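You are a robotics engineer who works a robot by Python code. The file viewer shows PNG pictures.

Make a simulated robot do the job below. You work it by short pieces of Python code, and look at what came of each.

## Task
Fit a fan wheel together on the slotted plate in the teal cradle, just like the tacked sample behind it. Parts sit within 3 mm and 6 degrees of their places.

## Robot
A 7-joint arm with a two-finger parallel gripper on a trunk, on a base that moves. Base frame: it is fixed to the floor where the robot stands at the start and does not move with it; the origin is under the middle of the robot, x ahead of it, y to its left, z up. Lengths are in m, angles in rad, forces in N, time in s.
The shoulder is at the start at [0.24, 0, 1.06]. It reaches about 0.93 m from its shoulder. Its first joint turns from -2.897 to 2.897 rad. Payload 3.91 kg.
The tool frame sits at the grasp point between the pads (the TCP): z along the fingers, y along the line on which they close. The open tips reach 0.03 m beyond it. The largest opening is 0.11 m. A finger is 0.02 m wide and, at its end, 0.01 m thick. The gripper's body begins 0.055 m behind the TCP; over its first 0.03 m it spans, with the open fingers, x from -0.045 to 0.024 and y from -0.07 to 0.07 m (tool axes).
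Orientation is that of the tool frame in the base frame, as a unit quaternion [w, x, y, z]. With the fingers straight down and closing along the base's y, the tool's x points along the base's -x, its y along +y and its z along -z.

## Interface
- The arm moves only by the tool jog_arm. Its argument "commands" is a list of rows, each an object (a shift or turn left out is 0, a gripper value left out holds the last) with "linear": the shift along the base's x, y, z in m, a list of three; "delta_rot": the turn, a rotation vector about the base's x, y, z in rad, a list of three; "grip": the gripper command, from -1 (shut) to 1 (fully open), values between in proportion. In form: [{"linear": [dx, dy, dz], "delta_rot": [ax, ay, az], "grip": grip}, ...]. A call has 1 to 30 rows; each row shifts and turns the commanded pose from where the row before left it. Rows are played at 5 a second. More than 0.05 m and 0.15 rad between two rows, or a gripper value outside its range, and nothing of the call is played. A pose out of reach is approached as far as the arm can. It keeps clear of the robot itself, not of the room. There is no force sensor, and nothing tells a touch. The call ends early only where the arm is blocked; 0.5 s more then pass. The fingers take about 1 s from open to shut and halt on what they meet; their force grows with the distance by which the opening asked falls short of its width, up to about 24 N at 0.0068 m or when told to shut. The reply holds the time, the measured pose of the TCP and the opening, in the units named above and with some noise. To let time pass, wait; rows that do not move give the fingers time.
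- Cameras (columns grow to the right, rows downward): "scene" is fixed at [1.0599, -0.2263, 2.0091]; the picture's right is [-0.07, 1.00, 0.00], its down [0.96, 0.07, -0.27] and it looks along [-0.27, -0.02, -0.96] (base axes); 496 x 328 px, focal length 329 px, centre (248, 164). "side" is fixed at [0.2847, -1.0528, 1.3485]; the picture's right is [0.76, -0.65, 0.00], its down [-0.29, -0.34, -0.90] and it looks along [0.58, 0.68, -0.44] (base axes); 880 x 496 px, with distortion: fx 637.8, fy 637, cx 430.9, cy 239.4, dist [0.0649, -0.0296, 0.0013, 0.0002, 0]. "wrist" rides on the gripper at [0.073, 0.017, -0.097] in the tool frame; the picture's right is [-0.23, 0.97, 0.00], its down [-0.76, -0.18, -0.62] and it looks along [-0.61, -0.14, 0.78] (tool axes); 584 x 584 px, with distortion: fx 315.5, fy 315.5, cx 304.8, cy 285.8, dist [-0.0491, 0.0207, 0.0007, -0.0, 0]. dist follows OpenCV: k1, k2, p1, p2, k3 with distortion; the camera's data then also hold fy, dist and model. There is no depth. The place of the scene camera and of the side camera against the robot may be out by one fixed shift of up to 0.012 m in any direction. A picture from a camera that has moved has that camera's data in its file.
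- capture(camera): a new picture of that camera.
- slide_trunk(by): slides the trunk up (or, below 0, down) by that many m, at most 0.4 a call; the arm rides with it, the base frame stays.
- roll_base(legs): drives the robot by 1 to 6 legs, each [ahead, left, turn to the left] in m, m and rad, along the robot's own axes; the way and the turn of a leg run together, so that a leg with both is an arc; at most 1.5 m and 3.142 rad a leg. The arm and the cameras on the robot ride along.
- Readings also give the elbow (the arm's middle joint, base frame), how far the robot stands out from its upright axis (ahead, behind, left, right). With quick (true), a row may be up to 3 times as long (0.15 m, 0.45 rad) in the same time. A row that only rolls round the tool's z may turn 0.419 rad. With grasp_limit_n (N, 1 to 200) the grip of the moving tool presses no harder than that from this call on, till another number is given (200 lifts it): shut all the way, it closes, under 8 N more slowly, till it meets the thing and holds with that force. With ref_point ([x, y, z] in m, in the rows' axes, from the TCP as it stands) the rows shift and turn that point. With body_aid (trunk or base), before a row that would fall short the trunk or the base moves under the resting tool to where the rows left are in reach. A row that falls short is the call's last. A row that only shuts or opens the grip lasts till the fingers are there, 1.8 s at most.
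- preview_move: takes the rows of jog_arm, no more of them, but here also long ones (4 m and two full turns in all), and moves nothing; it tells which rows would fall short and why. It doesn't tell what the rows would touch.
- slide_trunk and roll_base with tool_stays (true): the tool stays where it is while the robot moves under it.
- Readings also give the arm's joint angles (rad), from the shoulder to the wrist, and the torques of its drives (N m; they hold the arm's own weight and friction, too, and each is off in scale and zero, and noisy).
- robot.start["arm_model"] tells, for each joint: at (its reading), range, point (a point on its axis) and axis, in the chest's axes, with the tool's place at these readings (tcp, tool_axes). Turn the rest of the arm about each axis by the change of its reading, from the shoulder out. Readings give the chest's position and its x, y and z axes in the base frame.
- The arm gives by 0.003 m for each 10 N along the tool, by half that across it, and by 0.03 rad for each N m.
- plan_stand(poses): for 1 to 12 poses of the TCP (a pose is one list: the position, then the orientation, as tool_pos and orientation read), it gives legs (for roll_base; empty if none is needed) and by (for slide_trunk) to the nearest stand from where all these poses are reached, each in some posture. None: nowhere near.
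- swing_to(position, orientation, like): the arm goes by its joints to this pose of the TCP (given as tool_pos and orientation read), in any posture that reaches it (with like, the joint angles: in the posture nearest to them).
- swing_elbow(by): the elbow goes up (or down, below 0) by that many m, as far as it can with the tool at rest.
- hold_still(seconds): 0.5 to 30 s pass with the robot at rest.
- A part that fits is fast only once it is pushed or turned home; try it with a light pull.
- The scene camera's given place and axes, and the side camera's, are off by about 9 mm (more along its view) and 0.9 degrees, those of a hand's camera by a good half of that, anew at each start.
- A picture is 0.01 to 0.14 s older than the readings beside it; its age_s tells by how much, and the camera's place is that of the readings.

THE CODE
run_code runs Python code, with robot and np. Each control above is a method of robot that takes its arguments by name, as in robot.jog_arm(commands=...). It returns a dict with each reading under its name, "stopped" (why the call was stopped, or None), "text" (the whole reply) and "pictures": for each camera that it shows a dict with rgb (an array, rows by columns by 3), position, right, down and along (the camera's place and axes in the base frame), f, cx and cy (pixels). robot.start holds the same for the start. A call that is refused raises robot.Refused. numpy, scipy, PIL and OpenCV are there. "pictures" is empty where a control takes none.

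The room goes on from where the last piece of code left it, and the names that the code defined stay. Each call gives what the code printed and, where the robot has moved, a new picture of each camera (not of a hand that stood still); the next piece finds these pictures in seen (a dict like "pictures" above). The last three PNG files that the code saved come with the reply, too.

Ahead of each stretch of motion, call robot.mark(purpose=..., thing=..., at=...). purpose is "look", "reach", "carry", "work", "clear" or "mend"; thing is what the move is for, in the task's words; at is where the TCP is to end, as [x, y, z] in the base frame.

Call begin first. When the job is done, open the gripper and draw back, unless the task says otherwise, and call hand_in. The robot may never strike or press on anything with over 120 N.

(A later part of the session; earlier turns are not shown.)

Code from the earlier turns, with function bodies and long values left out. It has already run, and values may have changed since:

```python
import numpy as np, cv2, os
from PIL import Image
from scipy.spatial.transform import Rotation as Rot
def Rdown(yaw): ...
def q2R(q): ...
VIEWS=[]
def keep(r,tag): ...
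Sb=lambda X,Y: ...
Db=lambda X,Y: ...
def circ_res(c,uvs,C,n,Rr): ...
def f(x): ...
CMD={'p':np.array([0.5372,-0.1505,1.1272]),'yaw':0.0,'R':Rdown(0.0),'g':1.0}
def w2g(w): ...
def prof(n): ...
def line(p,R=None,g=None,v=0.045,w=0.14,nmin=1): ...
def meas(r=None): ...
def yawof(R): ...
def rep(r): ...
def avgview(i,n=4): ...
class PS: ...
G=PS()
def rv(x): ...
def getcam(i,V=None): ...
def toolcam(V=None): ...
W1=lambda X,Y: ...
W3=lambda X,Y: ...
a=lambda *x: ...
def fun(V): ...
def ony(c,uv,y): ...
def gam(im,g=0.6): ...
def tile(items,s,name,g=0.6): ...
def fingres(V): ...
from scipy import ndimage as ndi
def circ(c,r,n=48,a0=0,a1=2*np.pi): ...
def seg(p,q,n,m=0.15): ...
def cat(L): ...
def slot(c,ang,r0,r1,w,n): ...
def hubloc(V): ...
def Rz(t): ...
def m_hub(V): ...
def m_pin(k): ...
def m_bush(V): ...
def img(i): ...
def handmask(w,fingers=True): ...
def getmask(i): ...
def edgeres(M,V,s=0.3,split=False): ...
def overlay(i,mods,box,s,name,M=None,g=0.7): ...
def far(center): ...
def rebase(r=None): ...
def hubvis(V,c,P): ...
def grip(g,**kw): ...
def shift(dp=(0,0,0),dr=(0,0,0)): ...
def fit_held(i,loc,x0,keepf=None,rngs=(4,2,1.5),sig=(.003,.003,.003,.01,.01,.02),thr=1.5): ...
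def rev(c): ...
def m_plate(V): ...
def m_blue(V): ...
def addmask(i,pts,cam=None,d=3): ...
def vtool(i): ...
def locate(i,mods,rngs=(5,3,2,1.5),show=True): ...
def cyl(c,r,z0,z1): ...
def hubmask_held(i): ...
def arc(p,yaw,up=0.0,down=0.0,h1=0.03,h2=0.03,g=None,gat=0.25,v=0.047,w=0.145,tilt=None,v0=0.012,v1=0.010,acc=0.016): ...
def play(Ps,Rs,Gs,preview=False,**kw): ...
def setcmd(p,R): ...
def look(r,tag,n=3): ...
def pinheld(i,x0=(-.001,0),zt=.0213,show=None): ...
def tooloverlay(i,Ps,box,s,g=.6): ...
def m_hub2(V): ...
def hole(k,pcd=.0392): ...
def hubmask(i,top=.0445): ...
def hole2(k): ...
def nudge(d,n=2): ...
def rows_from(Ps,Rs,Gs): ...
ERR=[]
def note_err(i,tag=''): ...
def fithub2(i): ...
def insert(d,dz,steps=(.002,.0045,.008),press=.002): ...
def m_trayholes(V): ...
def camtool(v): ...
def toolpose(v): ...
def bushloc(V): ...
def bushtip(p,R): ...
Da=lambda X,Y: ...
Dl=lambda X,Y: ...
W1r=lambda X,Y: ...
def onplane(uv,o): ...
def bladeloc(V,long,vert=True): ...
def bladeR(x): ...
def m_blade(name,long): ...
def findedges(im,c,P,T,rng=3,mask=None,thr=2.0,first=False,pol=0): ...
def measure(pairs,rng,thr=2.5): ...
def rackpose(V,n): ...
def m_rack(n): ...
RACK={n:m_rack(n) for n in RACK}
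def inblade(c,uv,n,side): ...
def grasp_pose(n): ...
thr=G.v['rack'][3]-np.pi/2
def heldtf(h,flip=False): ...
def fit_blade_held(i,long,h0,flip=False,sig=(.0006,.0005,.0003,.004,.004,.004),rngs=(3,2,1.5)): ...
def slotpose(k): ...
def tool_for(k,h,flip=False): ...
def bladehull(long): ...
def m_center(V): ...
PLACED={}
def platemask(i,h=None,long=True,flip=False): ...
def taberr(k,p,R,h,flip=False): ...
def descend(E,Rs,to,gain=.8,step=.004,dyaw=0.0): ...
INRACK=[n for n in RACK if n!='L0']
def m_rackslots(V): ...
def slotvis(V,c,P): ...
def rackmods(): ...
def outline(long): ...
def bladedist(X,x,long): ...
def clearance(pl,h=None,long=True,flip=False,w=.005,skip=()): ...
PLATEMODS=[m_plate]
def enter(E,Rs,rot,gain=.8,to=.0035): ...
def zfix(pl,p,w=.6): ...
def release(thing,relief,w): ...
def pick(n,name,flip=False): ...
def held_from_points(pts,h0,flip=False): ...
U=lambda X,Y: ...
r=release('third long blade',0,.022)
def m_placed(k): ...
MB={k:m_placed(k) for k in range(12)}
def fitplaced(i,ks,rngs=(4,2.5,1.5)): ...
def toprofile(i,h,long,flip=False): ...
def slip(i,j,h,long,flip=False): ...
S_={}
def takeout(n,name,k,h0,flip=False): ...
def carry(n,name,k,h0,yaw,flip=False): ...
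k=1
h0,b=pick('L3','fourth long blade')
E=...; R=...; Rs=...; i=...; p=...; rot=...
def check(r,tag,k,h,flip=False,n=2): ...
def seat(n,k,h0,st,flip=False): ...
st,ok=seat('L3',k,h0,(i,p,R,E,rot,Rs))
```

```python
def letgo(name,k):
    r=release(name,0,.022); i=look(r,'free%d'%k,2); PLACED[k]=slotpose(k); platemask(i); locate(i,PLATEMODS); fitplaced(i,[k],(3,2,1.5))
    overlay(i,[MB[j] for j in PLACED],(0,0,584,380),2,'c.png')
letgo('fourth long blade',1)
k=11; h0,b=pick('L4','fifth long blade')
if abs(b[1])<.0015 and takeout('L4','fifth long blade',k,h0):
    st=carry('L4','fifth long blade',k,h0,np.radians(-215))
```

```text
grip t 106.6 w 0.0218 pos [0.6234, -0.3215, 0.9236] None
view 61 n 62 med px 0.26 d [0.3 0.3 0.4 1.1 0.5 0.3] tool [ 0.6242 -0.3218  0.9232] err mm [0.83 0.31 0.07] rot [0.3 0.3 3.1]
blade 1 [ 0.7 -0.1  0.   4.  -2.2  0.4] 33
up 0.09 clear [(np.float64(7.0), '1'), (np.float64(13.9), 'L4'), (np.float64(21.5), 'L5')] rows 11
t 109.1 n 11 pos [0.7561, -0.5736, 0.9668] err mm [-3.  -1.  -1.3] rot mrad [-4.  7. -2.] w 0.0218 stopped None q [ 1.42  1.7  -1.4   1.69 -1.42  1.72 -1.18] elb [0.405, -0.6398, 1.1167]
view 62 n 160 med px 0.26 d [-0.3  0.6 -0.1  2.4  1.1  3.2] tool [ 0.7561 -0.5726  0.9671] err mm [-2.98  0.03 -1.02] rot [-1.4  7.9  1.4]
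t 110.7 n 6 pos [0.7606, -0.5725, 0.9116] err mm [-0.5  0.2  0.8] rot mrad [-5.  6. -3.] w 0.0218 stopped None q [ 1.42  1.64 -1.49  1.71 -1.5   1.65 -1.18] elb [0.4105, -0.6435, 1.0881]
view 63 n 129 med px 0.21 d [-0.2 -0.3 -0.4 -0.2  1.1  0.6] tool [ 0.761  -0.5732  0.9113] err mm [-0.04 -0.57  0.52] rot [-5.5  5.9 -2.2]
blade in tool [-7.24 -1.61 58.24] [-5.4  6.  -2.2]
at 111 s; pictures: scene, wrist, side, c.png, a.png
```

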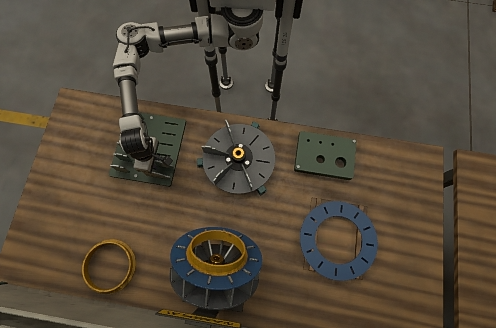

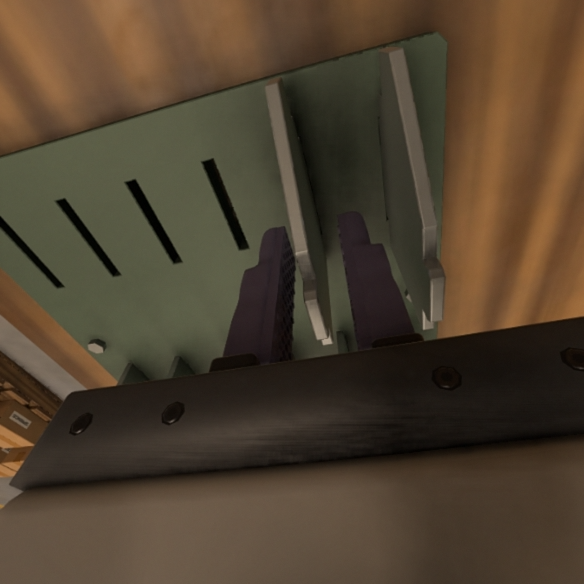

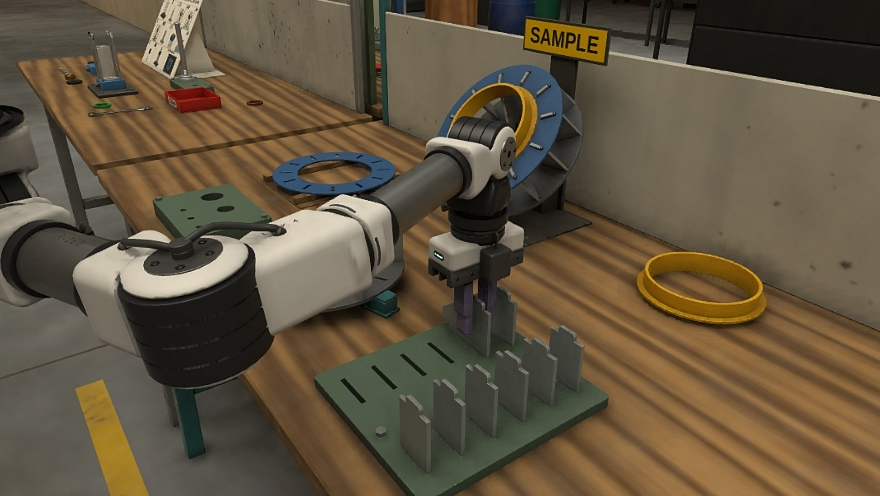

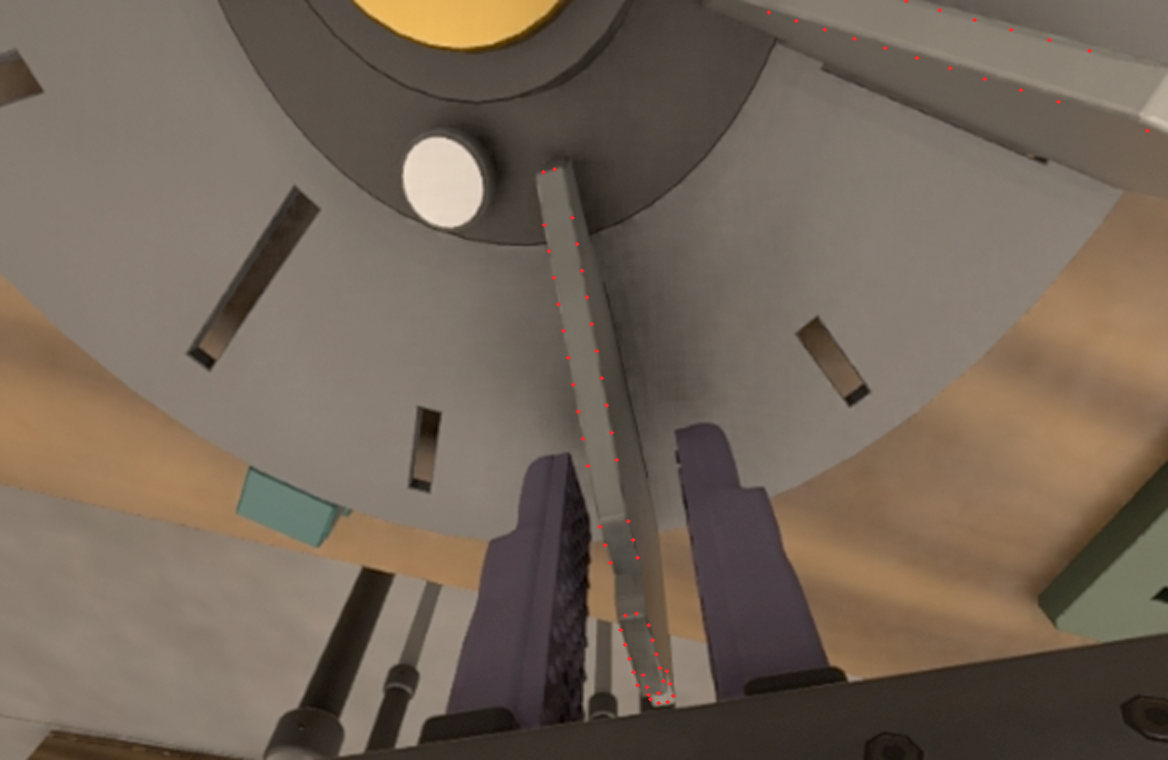

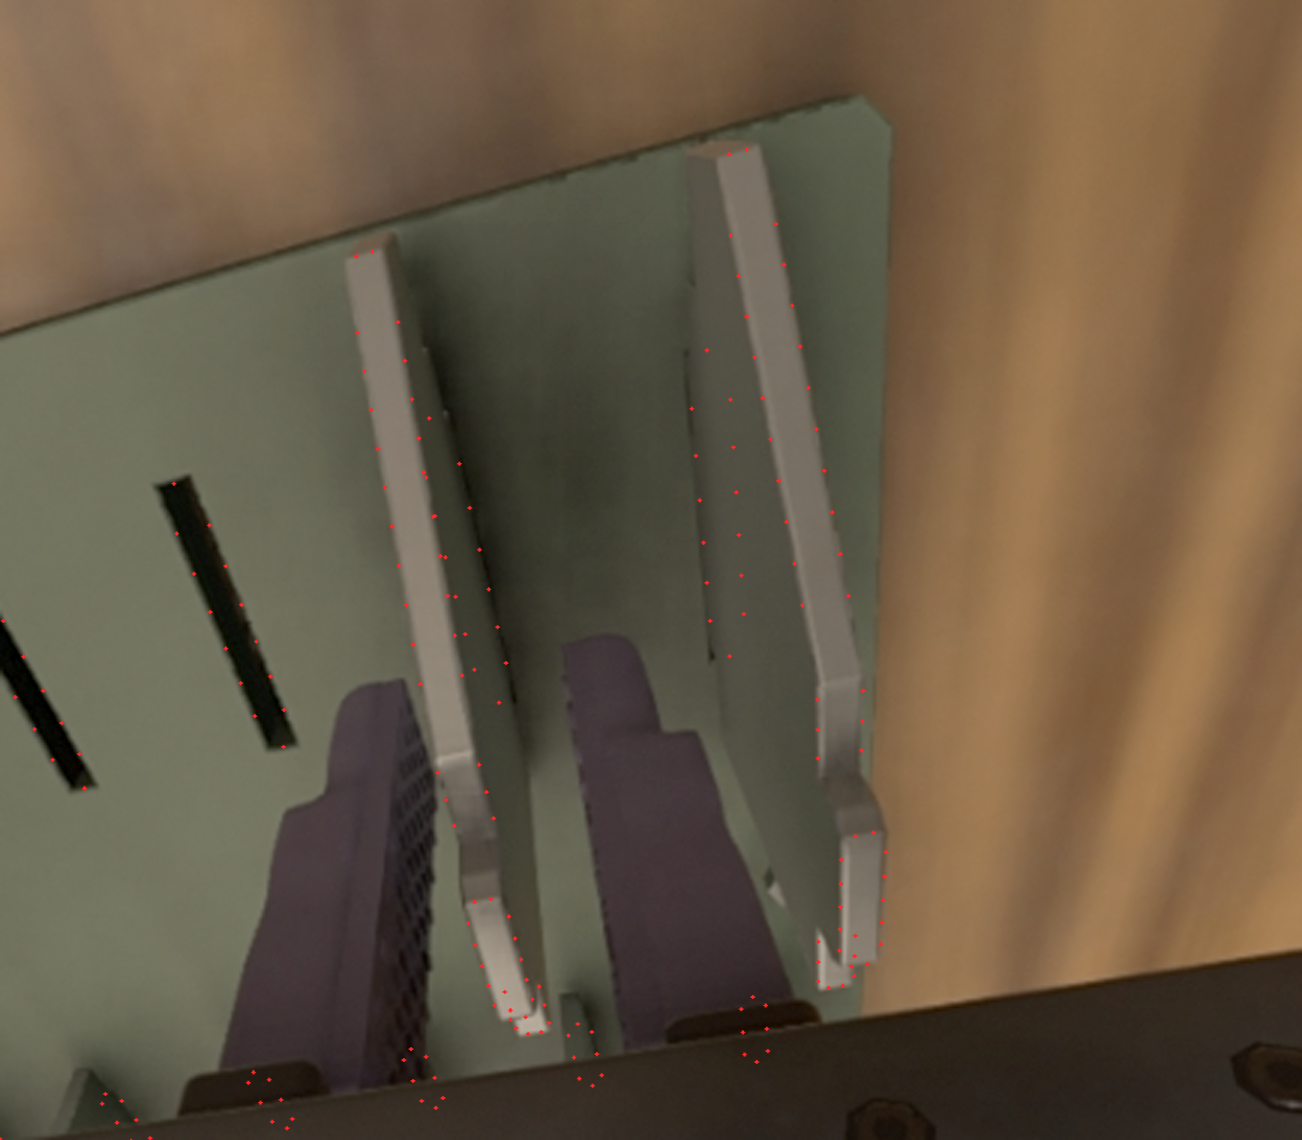

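```python
prs=[(e0[2],e1[2]) for e0,e1 in zip(ERR[:-1],ERR[1:]) if e1[1] in('down','nudge','enter') and e0[1]=='long' and e1[0]==e0[0]+1]
X=np.array([p_[0] for p_ in prs]);Y=np.array([p_[1] for p_ in prs]); print(len(X),'mean',X.mean(0)*1e3,Y.mean(0)*1e3,'sd',X.std(0)*1e3,Y.std(0)*1e3,'slope',((X-X.mean(0))*(Y-Y.mean(0))).sum(0)/((X-X.mean(0))**2).sum(0))
for e_ in ERR: print(e_[0],e_[1],(e_[2]*1e3).round(1),(e_[3]*1e3).round(0))
def takeout(n,name,k,h0,flip=False,b=None):
    long=n[0]=='L'
    if b is not None and abs(b[1])>.0009:
        A=CMD['p']+CMD['R'][:,1]*b[1]*.75; r=play([A,A,A,A],[CMD['R']]*4,[CMD['g'],-1,-1,-1])
        if r['width']>.006: r=grip(-1)
        ig=look(r,n+'grip',2); INRACK.remove(n); p,R=locate(ig,rackmods(),(4,2.5,1.5)); x=rackpose(G.v,n); b2=R.T@(x[:3]-p); w=Rot.from_matrix(R.T@bladeR(x)@heldtf(np.zeros(6),flip)[1].T).as_rotvec()
        print('  now in tool',(b2*1e3).round(2),(w*1e3).round(1)); h0[[0,2,4]]=b2[0],b2[2],w[1]
    else:
        r=grip(-1); ig=look(r,n+'grip',2); INRACK.remove(n)
    S_['ig']=ig
    if not .0035<r['width']<.006: print('BAD WIDTH'); return False
    robot.mark(purpose='carry',thing=name,at=tool_for(k,h0,flip)[0].tolist())
    A=CMD['p']; r=play([A+[0,0,z] for z in (.002,.0055,.010,.018,.026)],[CMD['R']]*5,[-1]*5); j=look(r,n+'out',2); S_['io']=j
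    s=slip(ig,j,h0,long,flip); print('  slip px',s,'tq',r['joint torques'])
    tile([(VIEWS[ig],(255,60,375,360)),(VIEWS[j],(255,60,375,360))],4,'b.png')
    return abs(s[0])<=1.0 and s[1]>.5
if takeout('L4','fifth long blade',k,h0,b=b):
    st=carry('L4','fifth long blade',k,h0,np.radians(-215))
```

```text
11 mean [ 0.0827  0.9677 -0.24  ] [0.2924 0.5761 0.2252] sd [1.3219 0.9912 1.3666] [0.7585 0.6867 0.8367] slope [0.2908 0.2961 0.3728]
19 long [ 0.9  1.4 -1.1] [ 4. -1. -2.]
20 down [-0.6  1.2 -1.4] [ 5. -0.  1.]
22 long [ 0.7  2.  -1.4] [-0.  1.  2.]
23 nudge [ 1.   1.  -0.9] [-0.  0.  3.]
25 long [ 0.5  2.8 -0.8] [ 3. -4. -1.]
26 down [0.7 1.5 0. ] [ 3. -2. -4.]
28 long [ 0.6  1.  -0.4] [ 3. -1. -0.]
30 long [ 0.6  0.8 -2.9] [4. 6. 4.]
31 down [ 1.7  1.2 -0.7] [3. 6. 2.]
33 long [ 1.9  0.2 -0.4] [-2.  3. -1.]
34 nudge [1.2 1.1 0.6] [-2.  2. -1.]
37 long [1.4 1.5 2.4] [-1.  2.  2.]
38 down [0.2 0.5 0.2] [-0.  2. -1.]
41 long [ 0.5 -0.4  1.4] [-4.  1.  1.]
44 long [-0.1  1.1  0.9] [-1.  0.  1.]
45 down [0.2 0.2 1. ] [-1. -0. -0.]
46 long [-1.3  0.2 -2.7] [-5.  4. -2.]
49 long [-0.7 -0.9  0.4] [-1.  3.  2.]
50 down [-0.2  0.1  1.5] [-1.  3.  3.]
51 long [ 0.1 -0.2  0.9] [-0. -4.  1.]
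54 long [0.1 1.4 1. ] [0. 7. 5.]
55 down [ 0.  -0.6  1. ] [-0.  7.  5.]
58 long [-1.5  0.4  0.2] [-2.  1.  2.]
59 enter [-0.9  0.7  0.6] [-3.  2.  2.]
62 long [-3.  0. -1.] [-1.  8.  1.]
63 down [-0.  -0.6  0.5] [-5.  6. -2.]
t 112.0 n 4 pos [0.7592, -0.5716, 0.9105] err mm [-0.7  1.  -0.3] rot mrad [-1.  4.  7.] w 0.0049 stopped None q [ 1.42  1.63 -1.49  1.72 -1.5   1.65 -1.18] elb [0.4064, -0.643, 1.0862]
view 64 n 108 med px 0.18 d [ 0.1 -0.7  0.1 -0.7  0.5  1. ] tool [ 0.7597 -0.5723  0.9103] err mm [-0.19  0.21 -0.53] rot [-3.3  4.7  7.8]
  now in tool [-8.14 -0.33 57.16] [-4.4  3.7  7.8]
t 113.4 n 5 pos [0.7599, -0.5716, 0.9363] err mm [ 0.   1.  -0.5] rot mrad [-4.  4.  7.] w 0.0049 stopped None q [ 1.42  1.67 -1.45  1.7  -1.46  1.68 -1.19] elb [0.4077, -0.6427, 1.1007]
  slip px (np.float64(0.0), np.float32(0.92)) tq [-0.39, 16.73, 14.96, -1.34, 0.09, -0.07, -0.1]
up 0.045 clear [(np.float64(10.1), 'hub'), (np.float64(14.0), '3'), (np.float64(18.3), 'L5')] rows 19
t 117.6 n 19 pos [0.6322, -0.222, 0.9401] err mm [-0.6  1.6  0.6] rot mrad [ 3. -0.  1.] w 0.0049 stopped None q [ 1.02  1.84 -1.4   2.38 -1.26  1.49  1.99] elb [0.5299, -0.5687, 1.1608]
view 66 n 73 med px 0.19 d [-0.1 -1.   0.3  1.1 -0.9 -0.7] tool [ 0.6322 -0.2238  0.94  ] err mm [-0.58 -0.21  0.49] rot [ 4.1 -1.5  1.1]
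  slip px (np.float64(-0.25), np.float32(0.81))
  slot 11: along -0.42 across (outer, inner) -0.29 -0.23  height 14.00 13.95  rot [4.2 1.1 1.1]
at 118 s; pictures: scene, wrist, side, b.png, a.png
```

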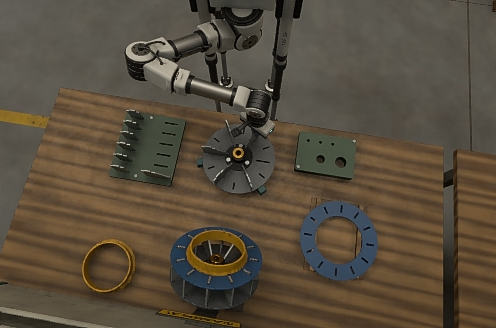

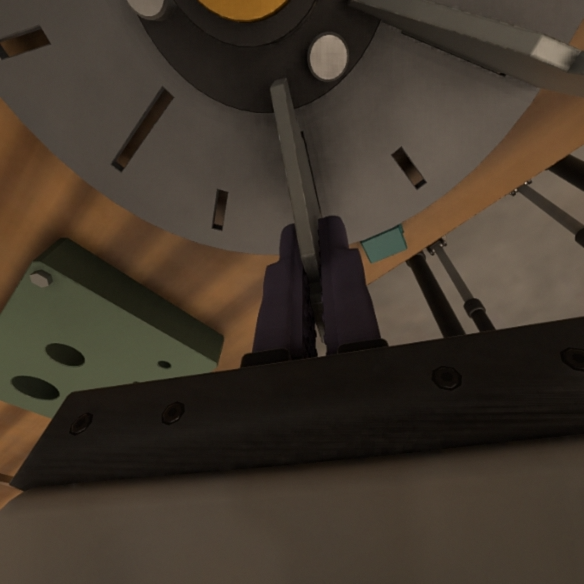

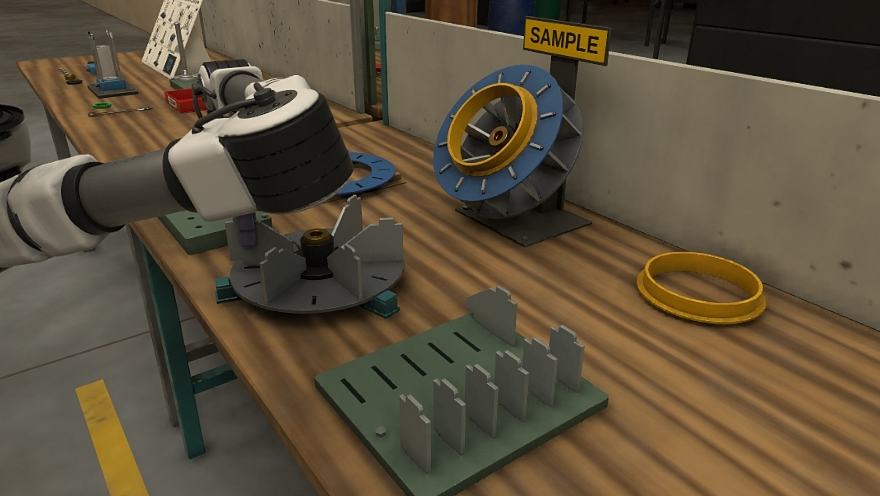

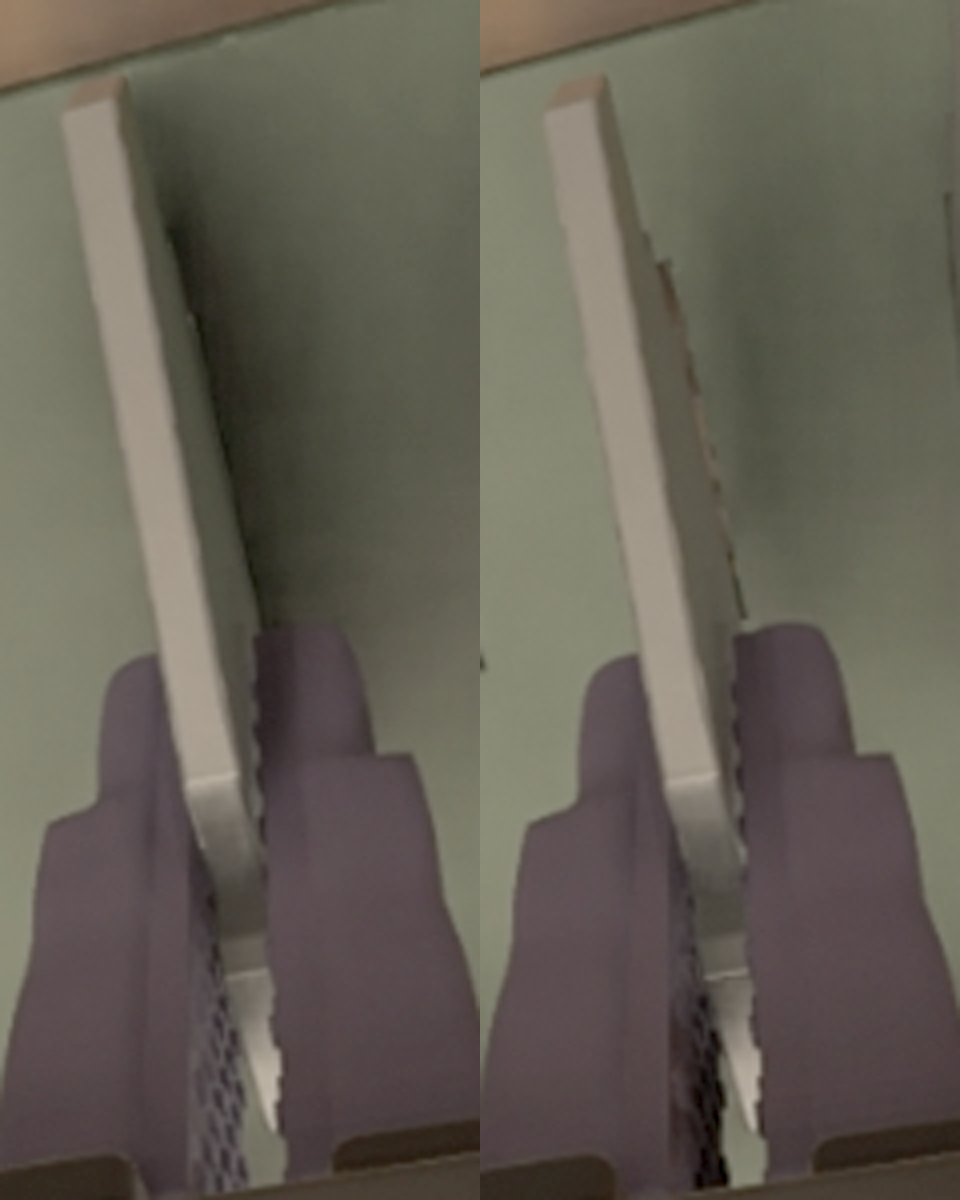

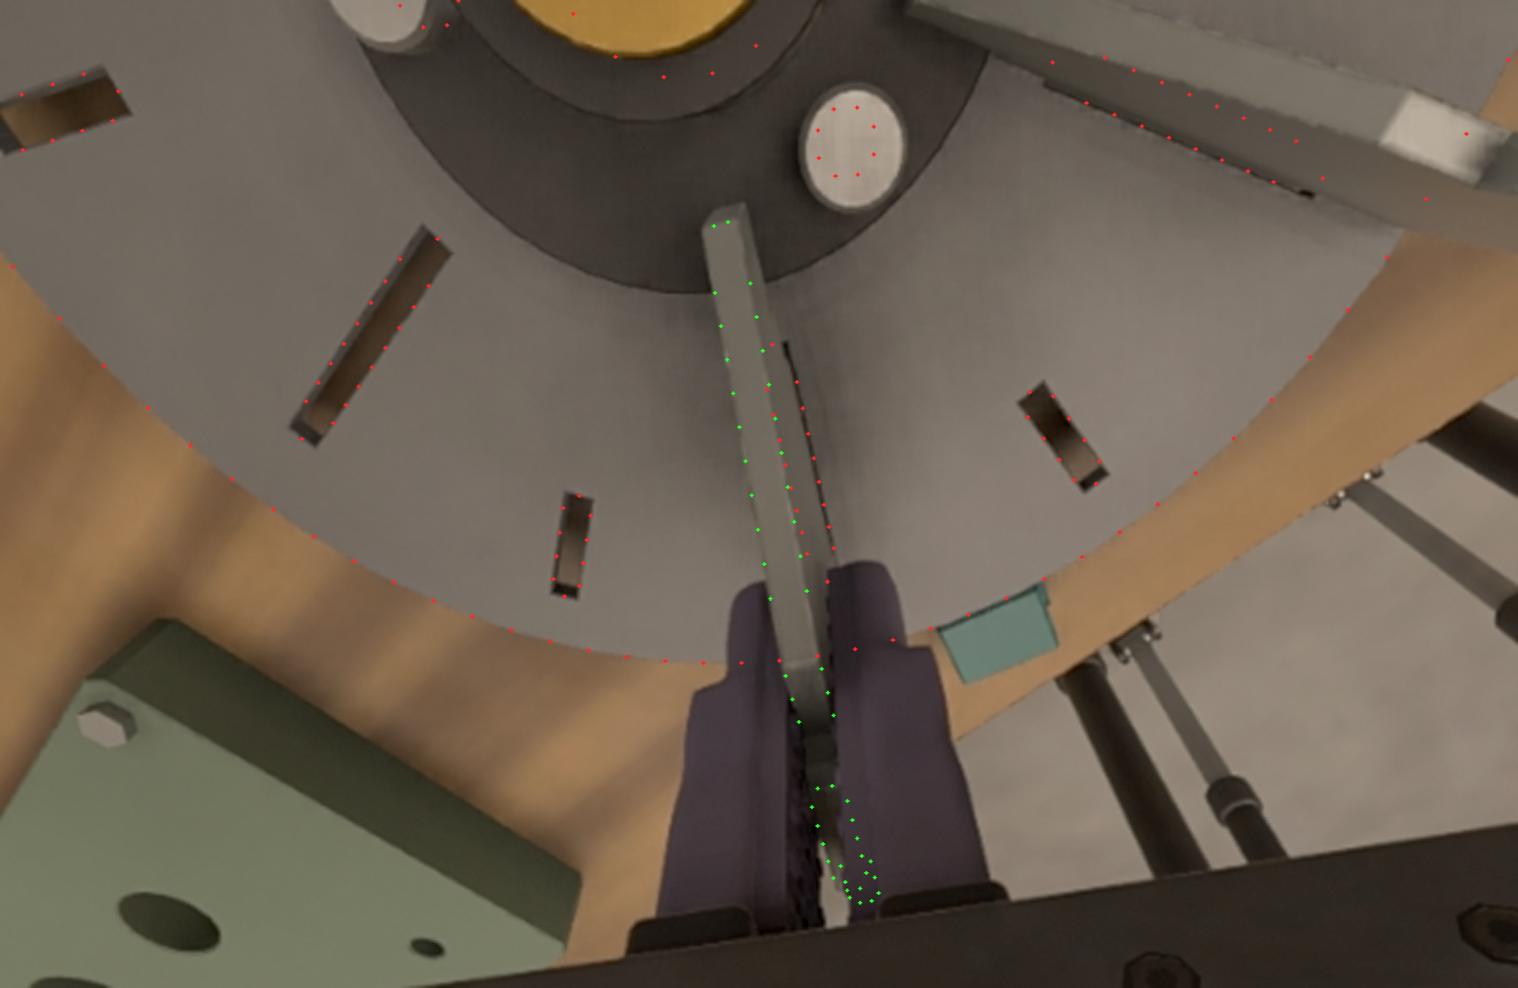

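```python
enter.__defaults__=(.65,.0035)
st,ok=seat('L4',k,h0,st); print(ok)
```

```text
t 118.9 n 4 pos [0.6326, -0.2232, 0.9291] err mm [-0.5  0.4 -0.2] rot mrad [ 3. -0.  1.] w 0.0049 stopped None q [ 1.02  1.82 -1.42  2.39 -1.28  1.48  1.99] elb [0.532, -0.5698, 1.1534]
view 67 n 68 med px 0.25 d [-0.2 -0.1 -0.8  1.3  0.6  0.2] tool [ 0.633  -0.2242  0.9293] err mm [-0.17 -0.57 -0.03] rot [ 4.1 -0.7  2.8]
  slip px (np.float64(-0.25), np.float32(0.78)) tq [0.23, 11.05, 11.89, -2.25, -0.19, -0.13, -0.09]
  slot 11: along 0.36 across (outer, inner) -0.22 -0.08  height 3.31 3.22  rot [3.7 1.8 2.8]
t 119.5 n 2 pos [0.6318, -0.2236, 0.9264] err mm [-1.2 -0.1  3.2] rot mrad [ 3. -0.  1.] w 0.0049 stopped None q [ 1.02  1.82 -1.43  2.39 -1.29  1.48  1.99] elb [0.5305, -0.5716, 1.1532]
view 68 n 67 med px 0.28 d [ 0.3 -0.   0.1  0.9 -0.1 -0.1] tool [ 0.6328 -0.2243  0.9261] err mm [-0.24 -0.78  2.9 ] rot [ 4.2 -0.8  2.5]
  slip px (np.float64(0.0), np.float32(0.79)) tq [2.09, 9.99, 8.68, -2.49, -0.8, 0.29, -0.16]
  slot 11: along 0.24 across (outer, inner) -0.34 -0.22  height 0.16 0.07  rot [3.9 1.8 2.5]
True
at 120 s; pictures: scene, wrist, side
```

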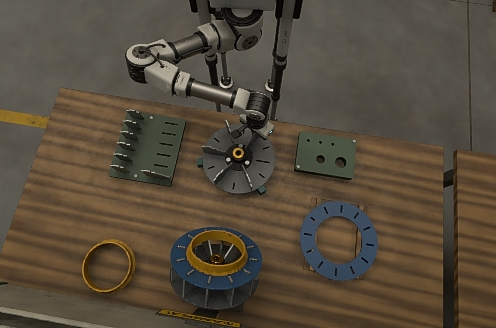

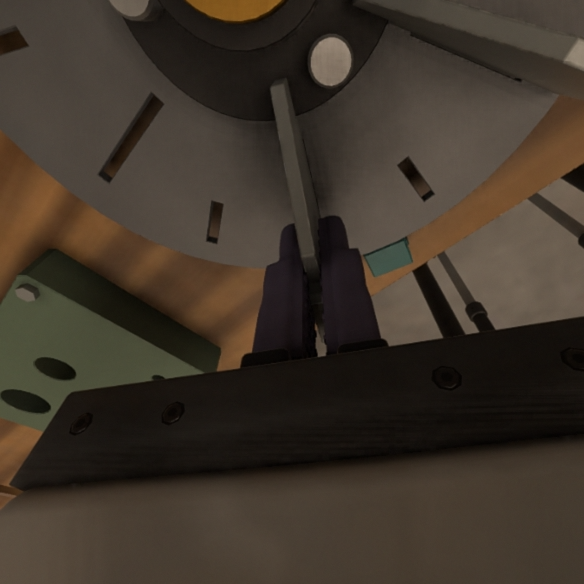

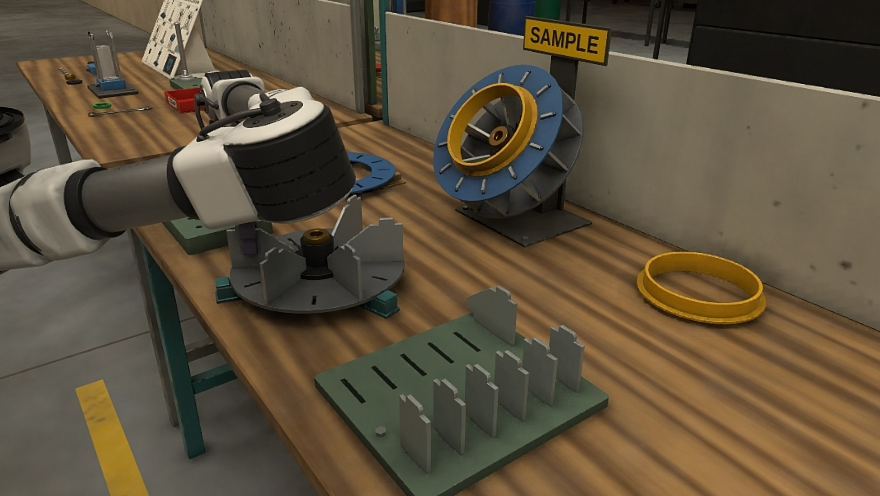

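```python
def pick(n,name,flip=False):
    g=grasp_pose(n); yaw=thr-(np.pi if flip else 0)
    robot.mark(purpose='reach',thing=name,at=g.tolist())
    for up,h1 in ((.06,.025),(.068,.03),(.075,.03),(.082,.03),(.09,.03)):
        pl=arc(g+[0,0,.058],yaw,up=up,down=0.006,h1=h1,h2=0.03); c=clearance(pl,w=.022)
        if c[0][0]>6.3: break
    pv=play(*pl,preview=True)['text']; print('up',up,'clear',c,'rows',len(pl[0]))
    if 'every row is in reach' not in pv or c[0][0]<=5.5: print(pv); return None
    r=play(*pl); i=look(r,'above'+n,2); p,R=locate(i,rackmods(),(5,3,2,1.5)); e=note_err(i,'long')
    if r['stopped'] or np.abs(e).max()>.005: print('STOP'); return None
    r=play(*line(g-.3*e,Rdown(yaw),v=0.018)); i=look(r,'at'+n,2); p,R=locate(i,rackmods(),(4,2.5,1.5)); note_err(i,'down')
    x=rackpose(G.v,n); b=R.T@(x[:3]-p); w=Rot.from_matrix(R.T@bladeR(x)@heldtf(np.zeros(6),flip)[1].T).as_rotvec()
    print('blade in tool',(b*1e3).round(2),(w*1e3).round(1))
    overlay(i,[RACK[m] for m in INRACK]+[m_rackslots],(0,0,584,380),2.5,'a.png')
    return np.array([b[0],0,b[2],0,w[1],0]),b
letgo('fifth long blade',11)
k=9; h0,b=pick('L5','sixth long blade',True)
```

```text
grip t 120.3 w 0.022 pos [0.6332, -0.2245, 0.9228] None
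view 69 n 62 med px 0.26 d [-0.2 -0.4 -0.8  0.8 -0.2  0. ] tool [ 0.634  -0.2256  0.9227] err mm [ 0.99 -2.15 -0.53] rot [ 5.3 -1.   1.8]
blade 11 [ 0.6  0.2  0.3  2.1 -0.7 -4.6] 28
up 0.068 clear [(np.float64(6.8), '11'), (np.float64(13.9), 'L5'), (np.float64(31.5), '3')] rows 12
t 123.1 n 12 pos [0.7991, -0.5779, 0.9689] err mm [-1.9 -1.5  0.8] rot mrad [1. 1. 1.] w 0.022 stopped None q [ 1.32  1.79 -1.51  1.52 -1.35  1.64  1.89] elb [0.4432, -0.6258, 1.1427]
view 70 n 101 med px 0.27 d [-0.  -0.9  1.  -0.2  1.2  1.2] tool [ 0.7996 -0.5795  0.97  ] err mm [-1.38 -3.06  1.88] rot [1.1 2.1 1.7]
t 124.6 n 6 pos [0.7999, -0.5763, 0.9088] err mm [-1.5 -0.8 -0.8] rot mrad [ 4. -4.  1.] w 0.022 stopped None q [ 1.32  1.72 -1.58  1.56 -1.42  1.56  1.91] elb [0.4421, -0.6319, 1.1157]
view 71 n 79 med px 0.24 d [ 0.1 -0.2  1.5 -1.1  3.2  1.2] tool [ 0.8008 -0.5773  0.9103] err mm [-0.55 -1.76  0.72] rot [ 2.1 -1.4  1.9]
blade in tool [ 7.28  0.02 57.14] [-1.2  2.2  1.9]
at 125 s; pictures: scene, wrist, side, c.png, a.png
```

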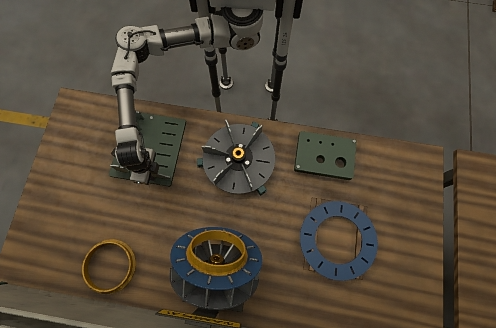

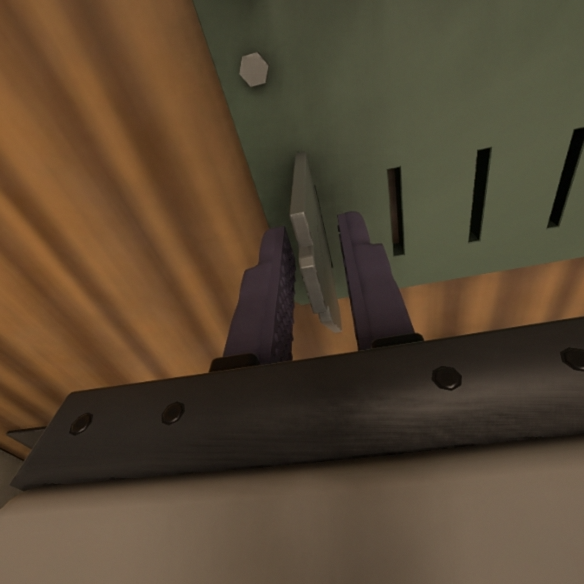

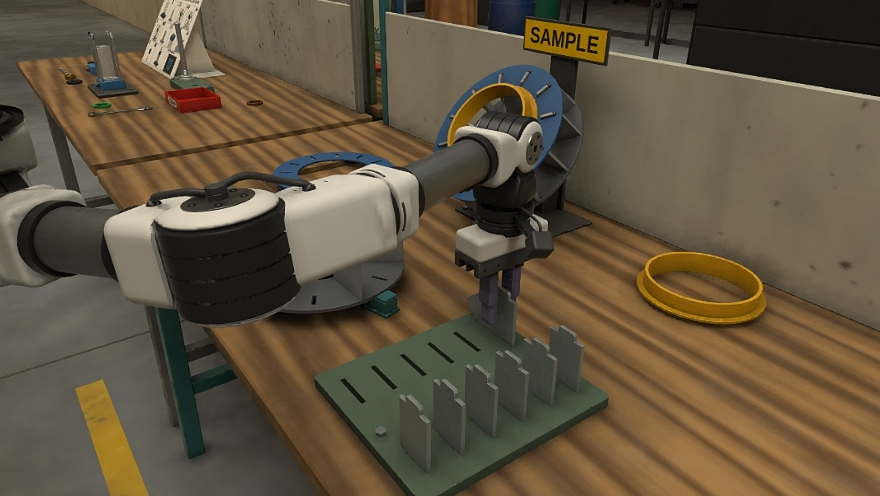

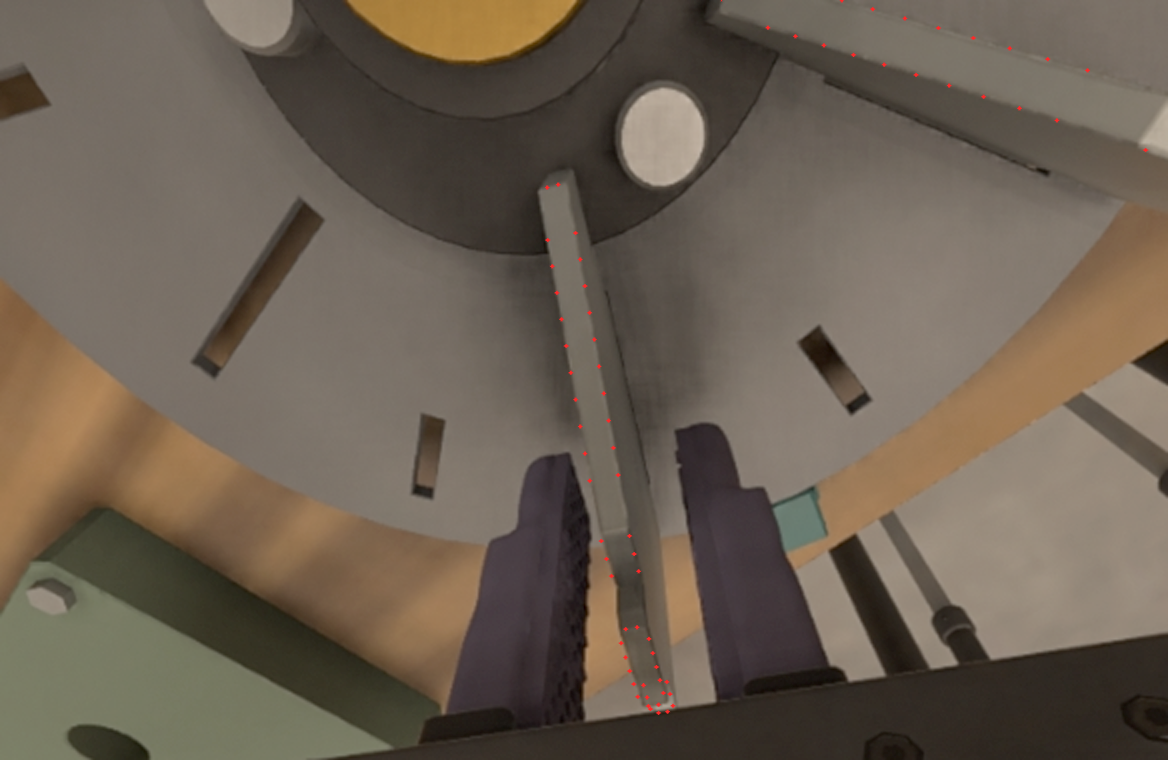

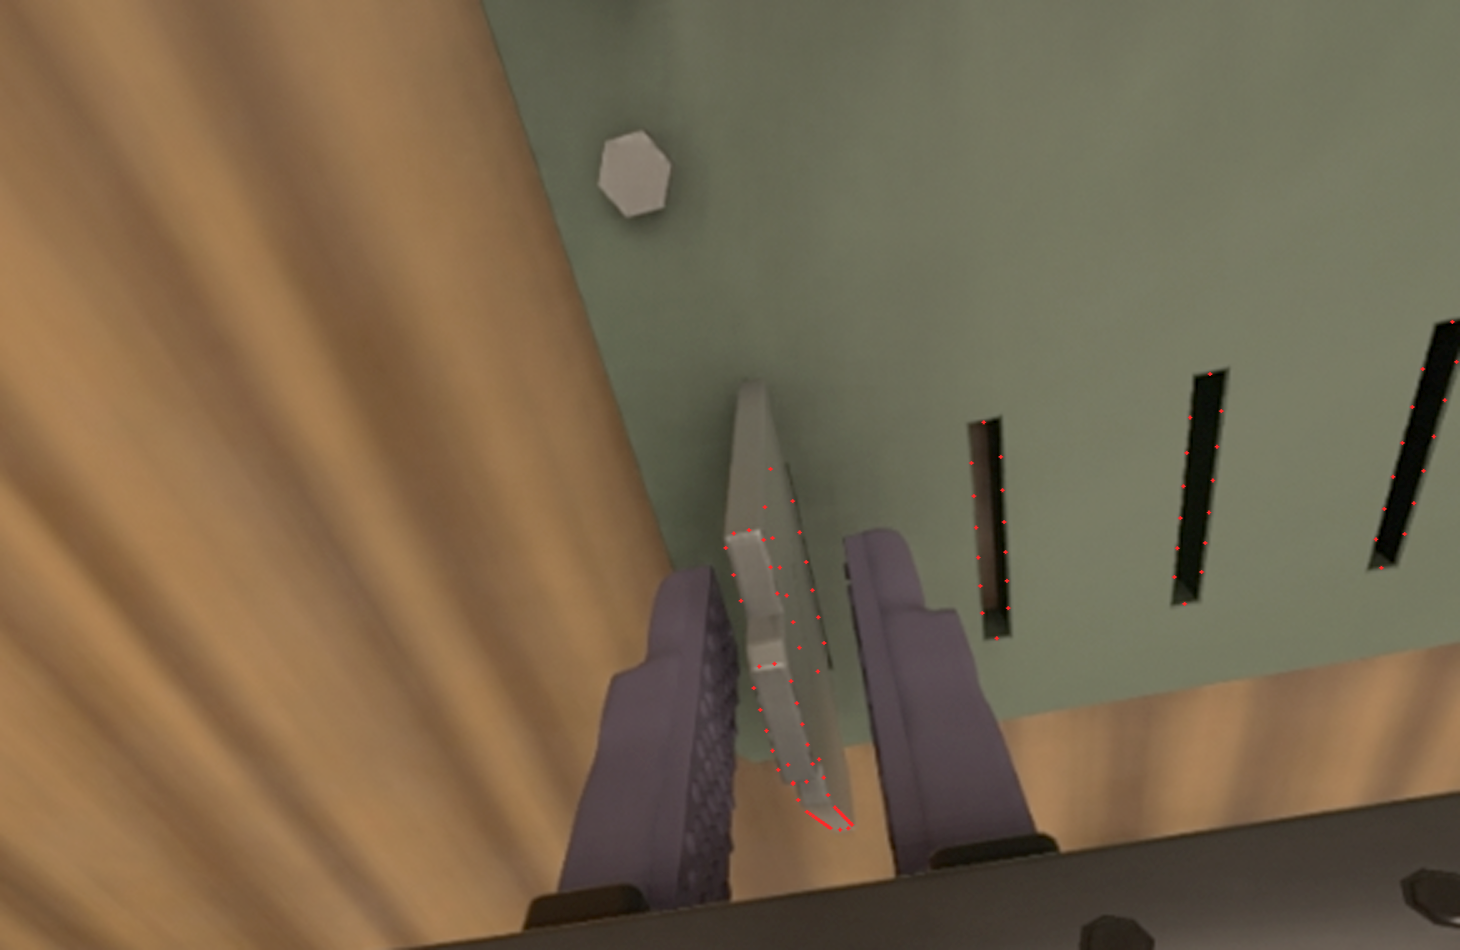

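```python
if takeout('L5','sixth long blade',k,h0,True,b):
    st=carry('L5','sixth long blade',k,h0,np.radians(-95),True)
```

```text
grip t 125.4 w 0.005 pos [0.8, -0.5762, 0.9089] None
t 126.9 n 5 pos [0.7996, -0.5767, 0.9355] err mm [-1.8 -1.2 -0.1] rot mrad [ 4. -4.  1.] w 0.005 stopped None q [ 1.32  1.75 -1.55  1.55 -1.39  1.59  1.9 ] elb [0.4412, -0.6282, 1.1274]
  slip px (np.float64(0.0), np.float32(0.95)) tq [0.03, 17.93, 14.97, -2.03, -0.04, 0.03, 0.02]
up 0.045 clear [(np.float64(10.6), 'hub'), (np.float64(20.7), '5'), (np.float64(21.5), '3')] rows 26
t 132.5 n 26 pos [0.7219, -0.1831, 0.9395] err mm [ 0.2 -1.6  0. ] rot mrad [ 1.  1. -1.] w 0.005 stopped None q [ 0.78  1.71 -1.42  2.08 -1.38  1.64 -0.17] elb [0.5956, -0.5184, 1.1179]
view 74 n 49 med px 0.13 d [-0.6 -0.2  0.6  0.2  0.9 -1. ] tool [ 0.7212 -0.1831  0.9402] err mm [-0.48 -1.66  0.7 ] rot [ 0.8  2.7 -1.1]
  slip px (np.float64(-6.75), np.float32(0.77))
  slot 9: along 1.67 across (outer, inner) -0.47 -0.53  height 14.21 14.18  rot [-2.8  0.6 -1.1]
at 133 s; pictures: scene, wrist, side, b.png, a.png
```

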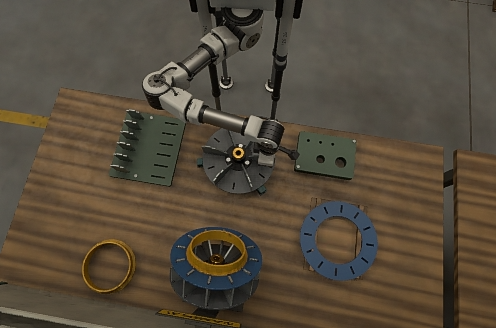

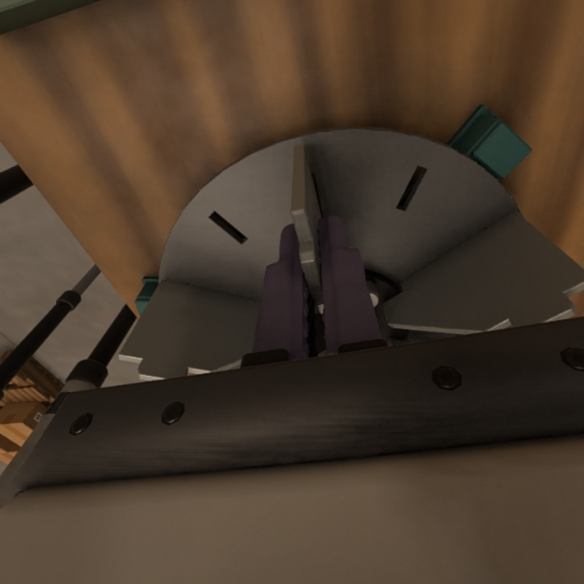

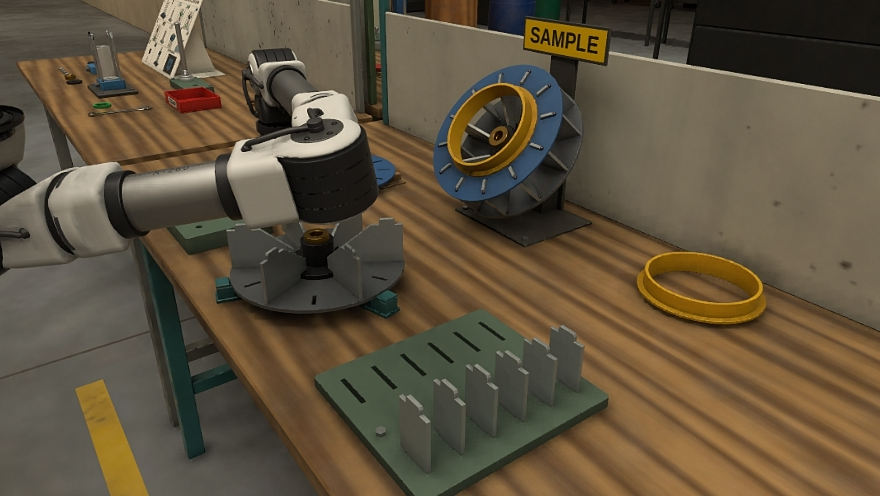

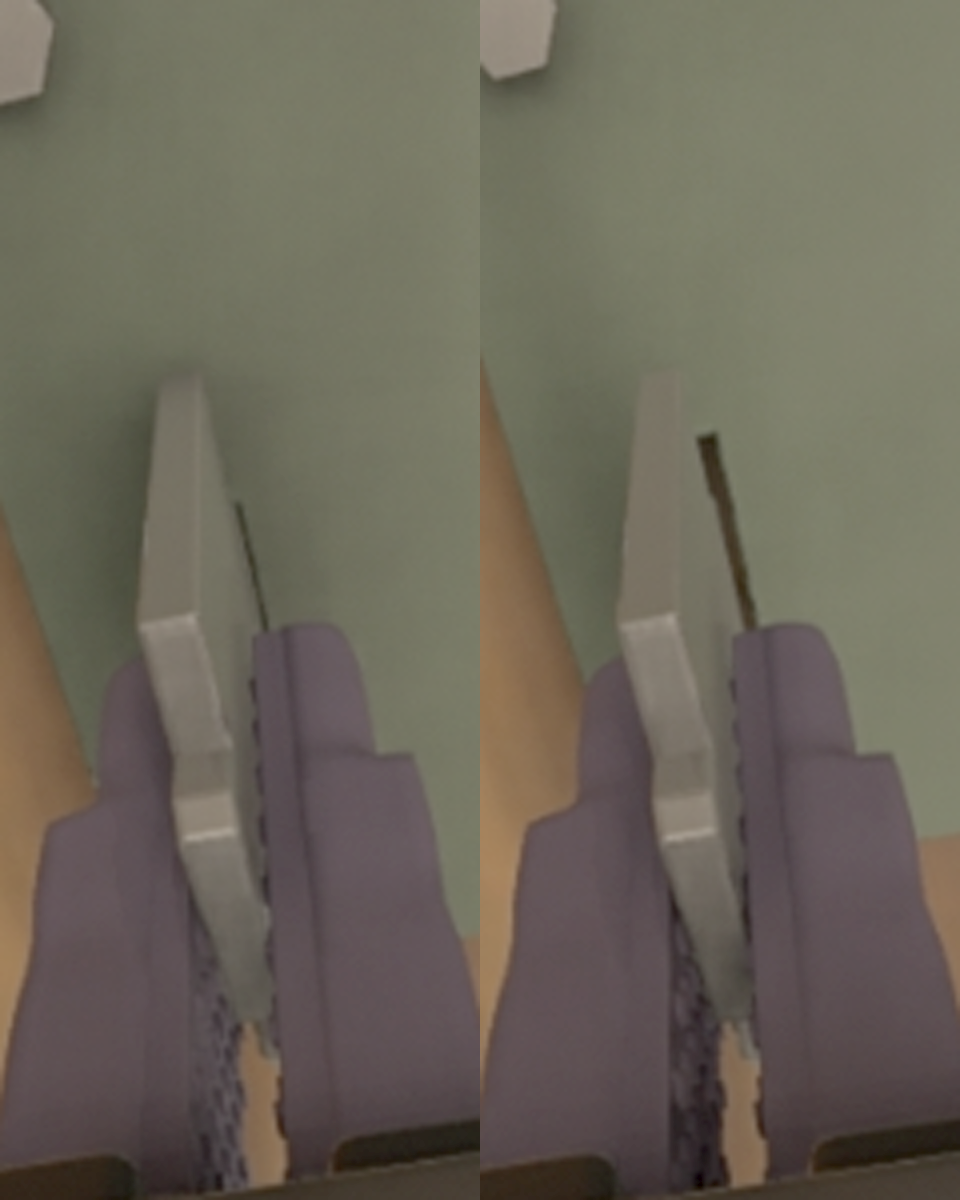

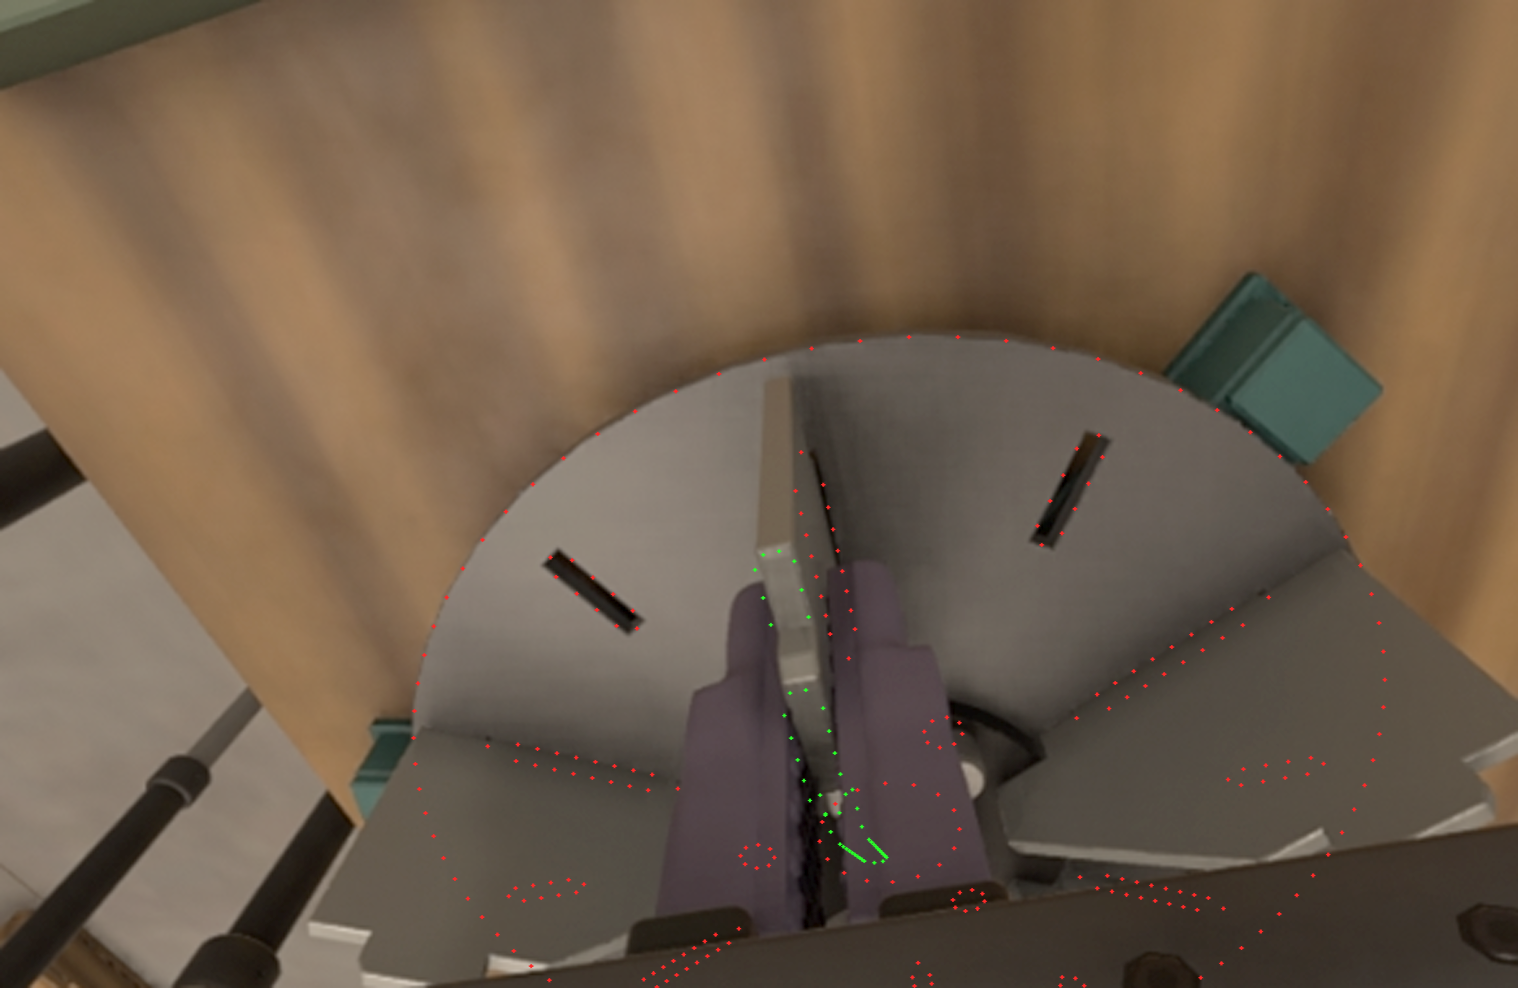

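```python
i=st[0]
tile([(VIEWS[S_['io']],(280,135,340,285)),(VIEWS[i],(280,135,340,285))],9,'a.png')
t,Rh=heldtf(h0,True)
for P in [(-.024,0,.0004),(-.024,0,.0643),(-.0102,0,.0733)]: print((toolcam().proj(Rh@a(*P)+t)-[280,135]+.5)*9-.5)
```

```text
[177.0575 152.6907]
[149.056  698.8911]
[ 241.9164 1178.5315]
at 133 s; pictures: a.png
```

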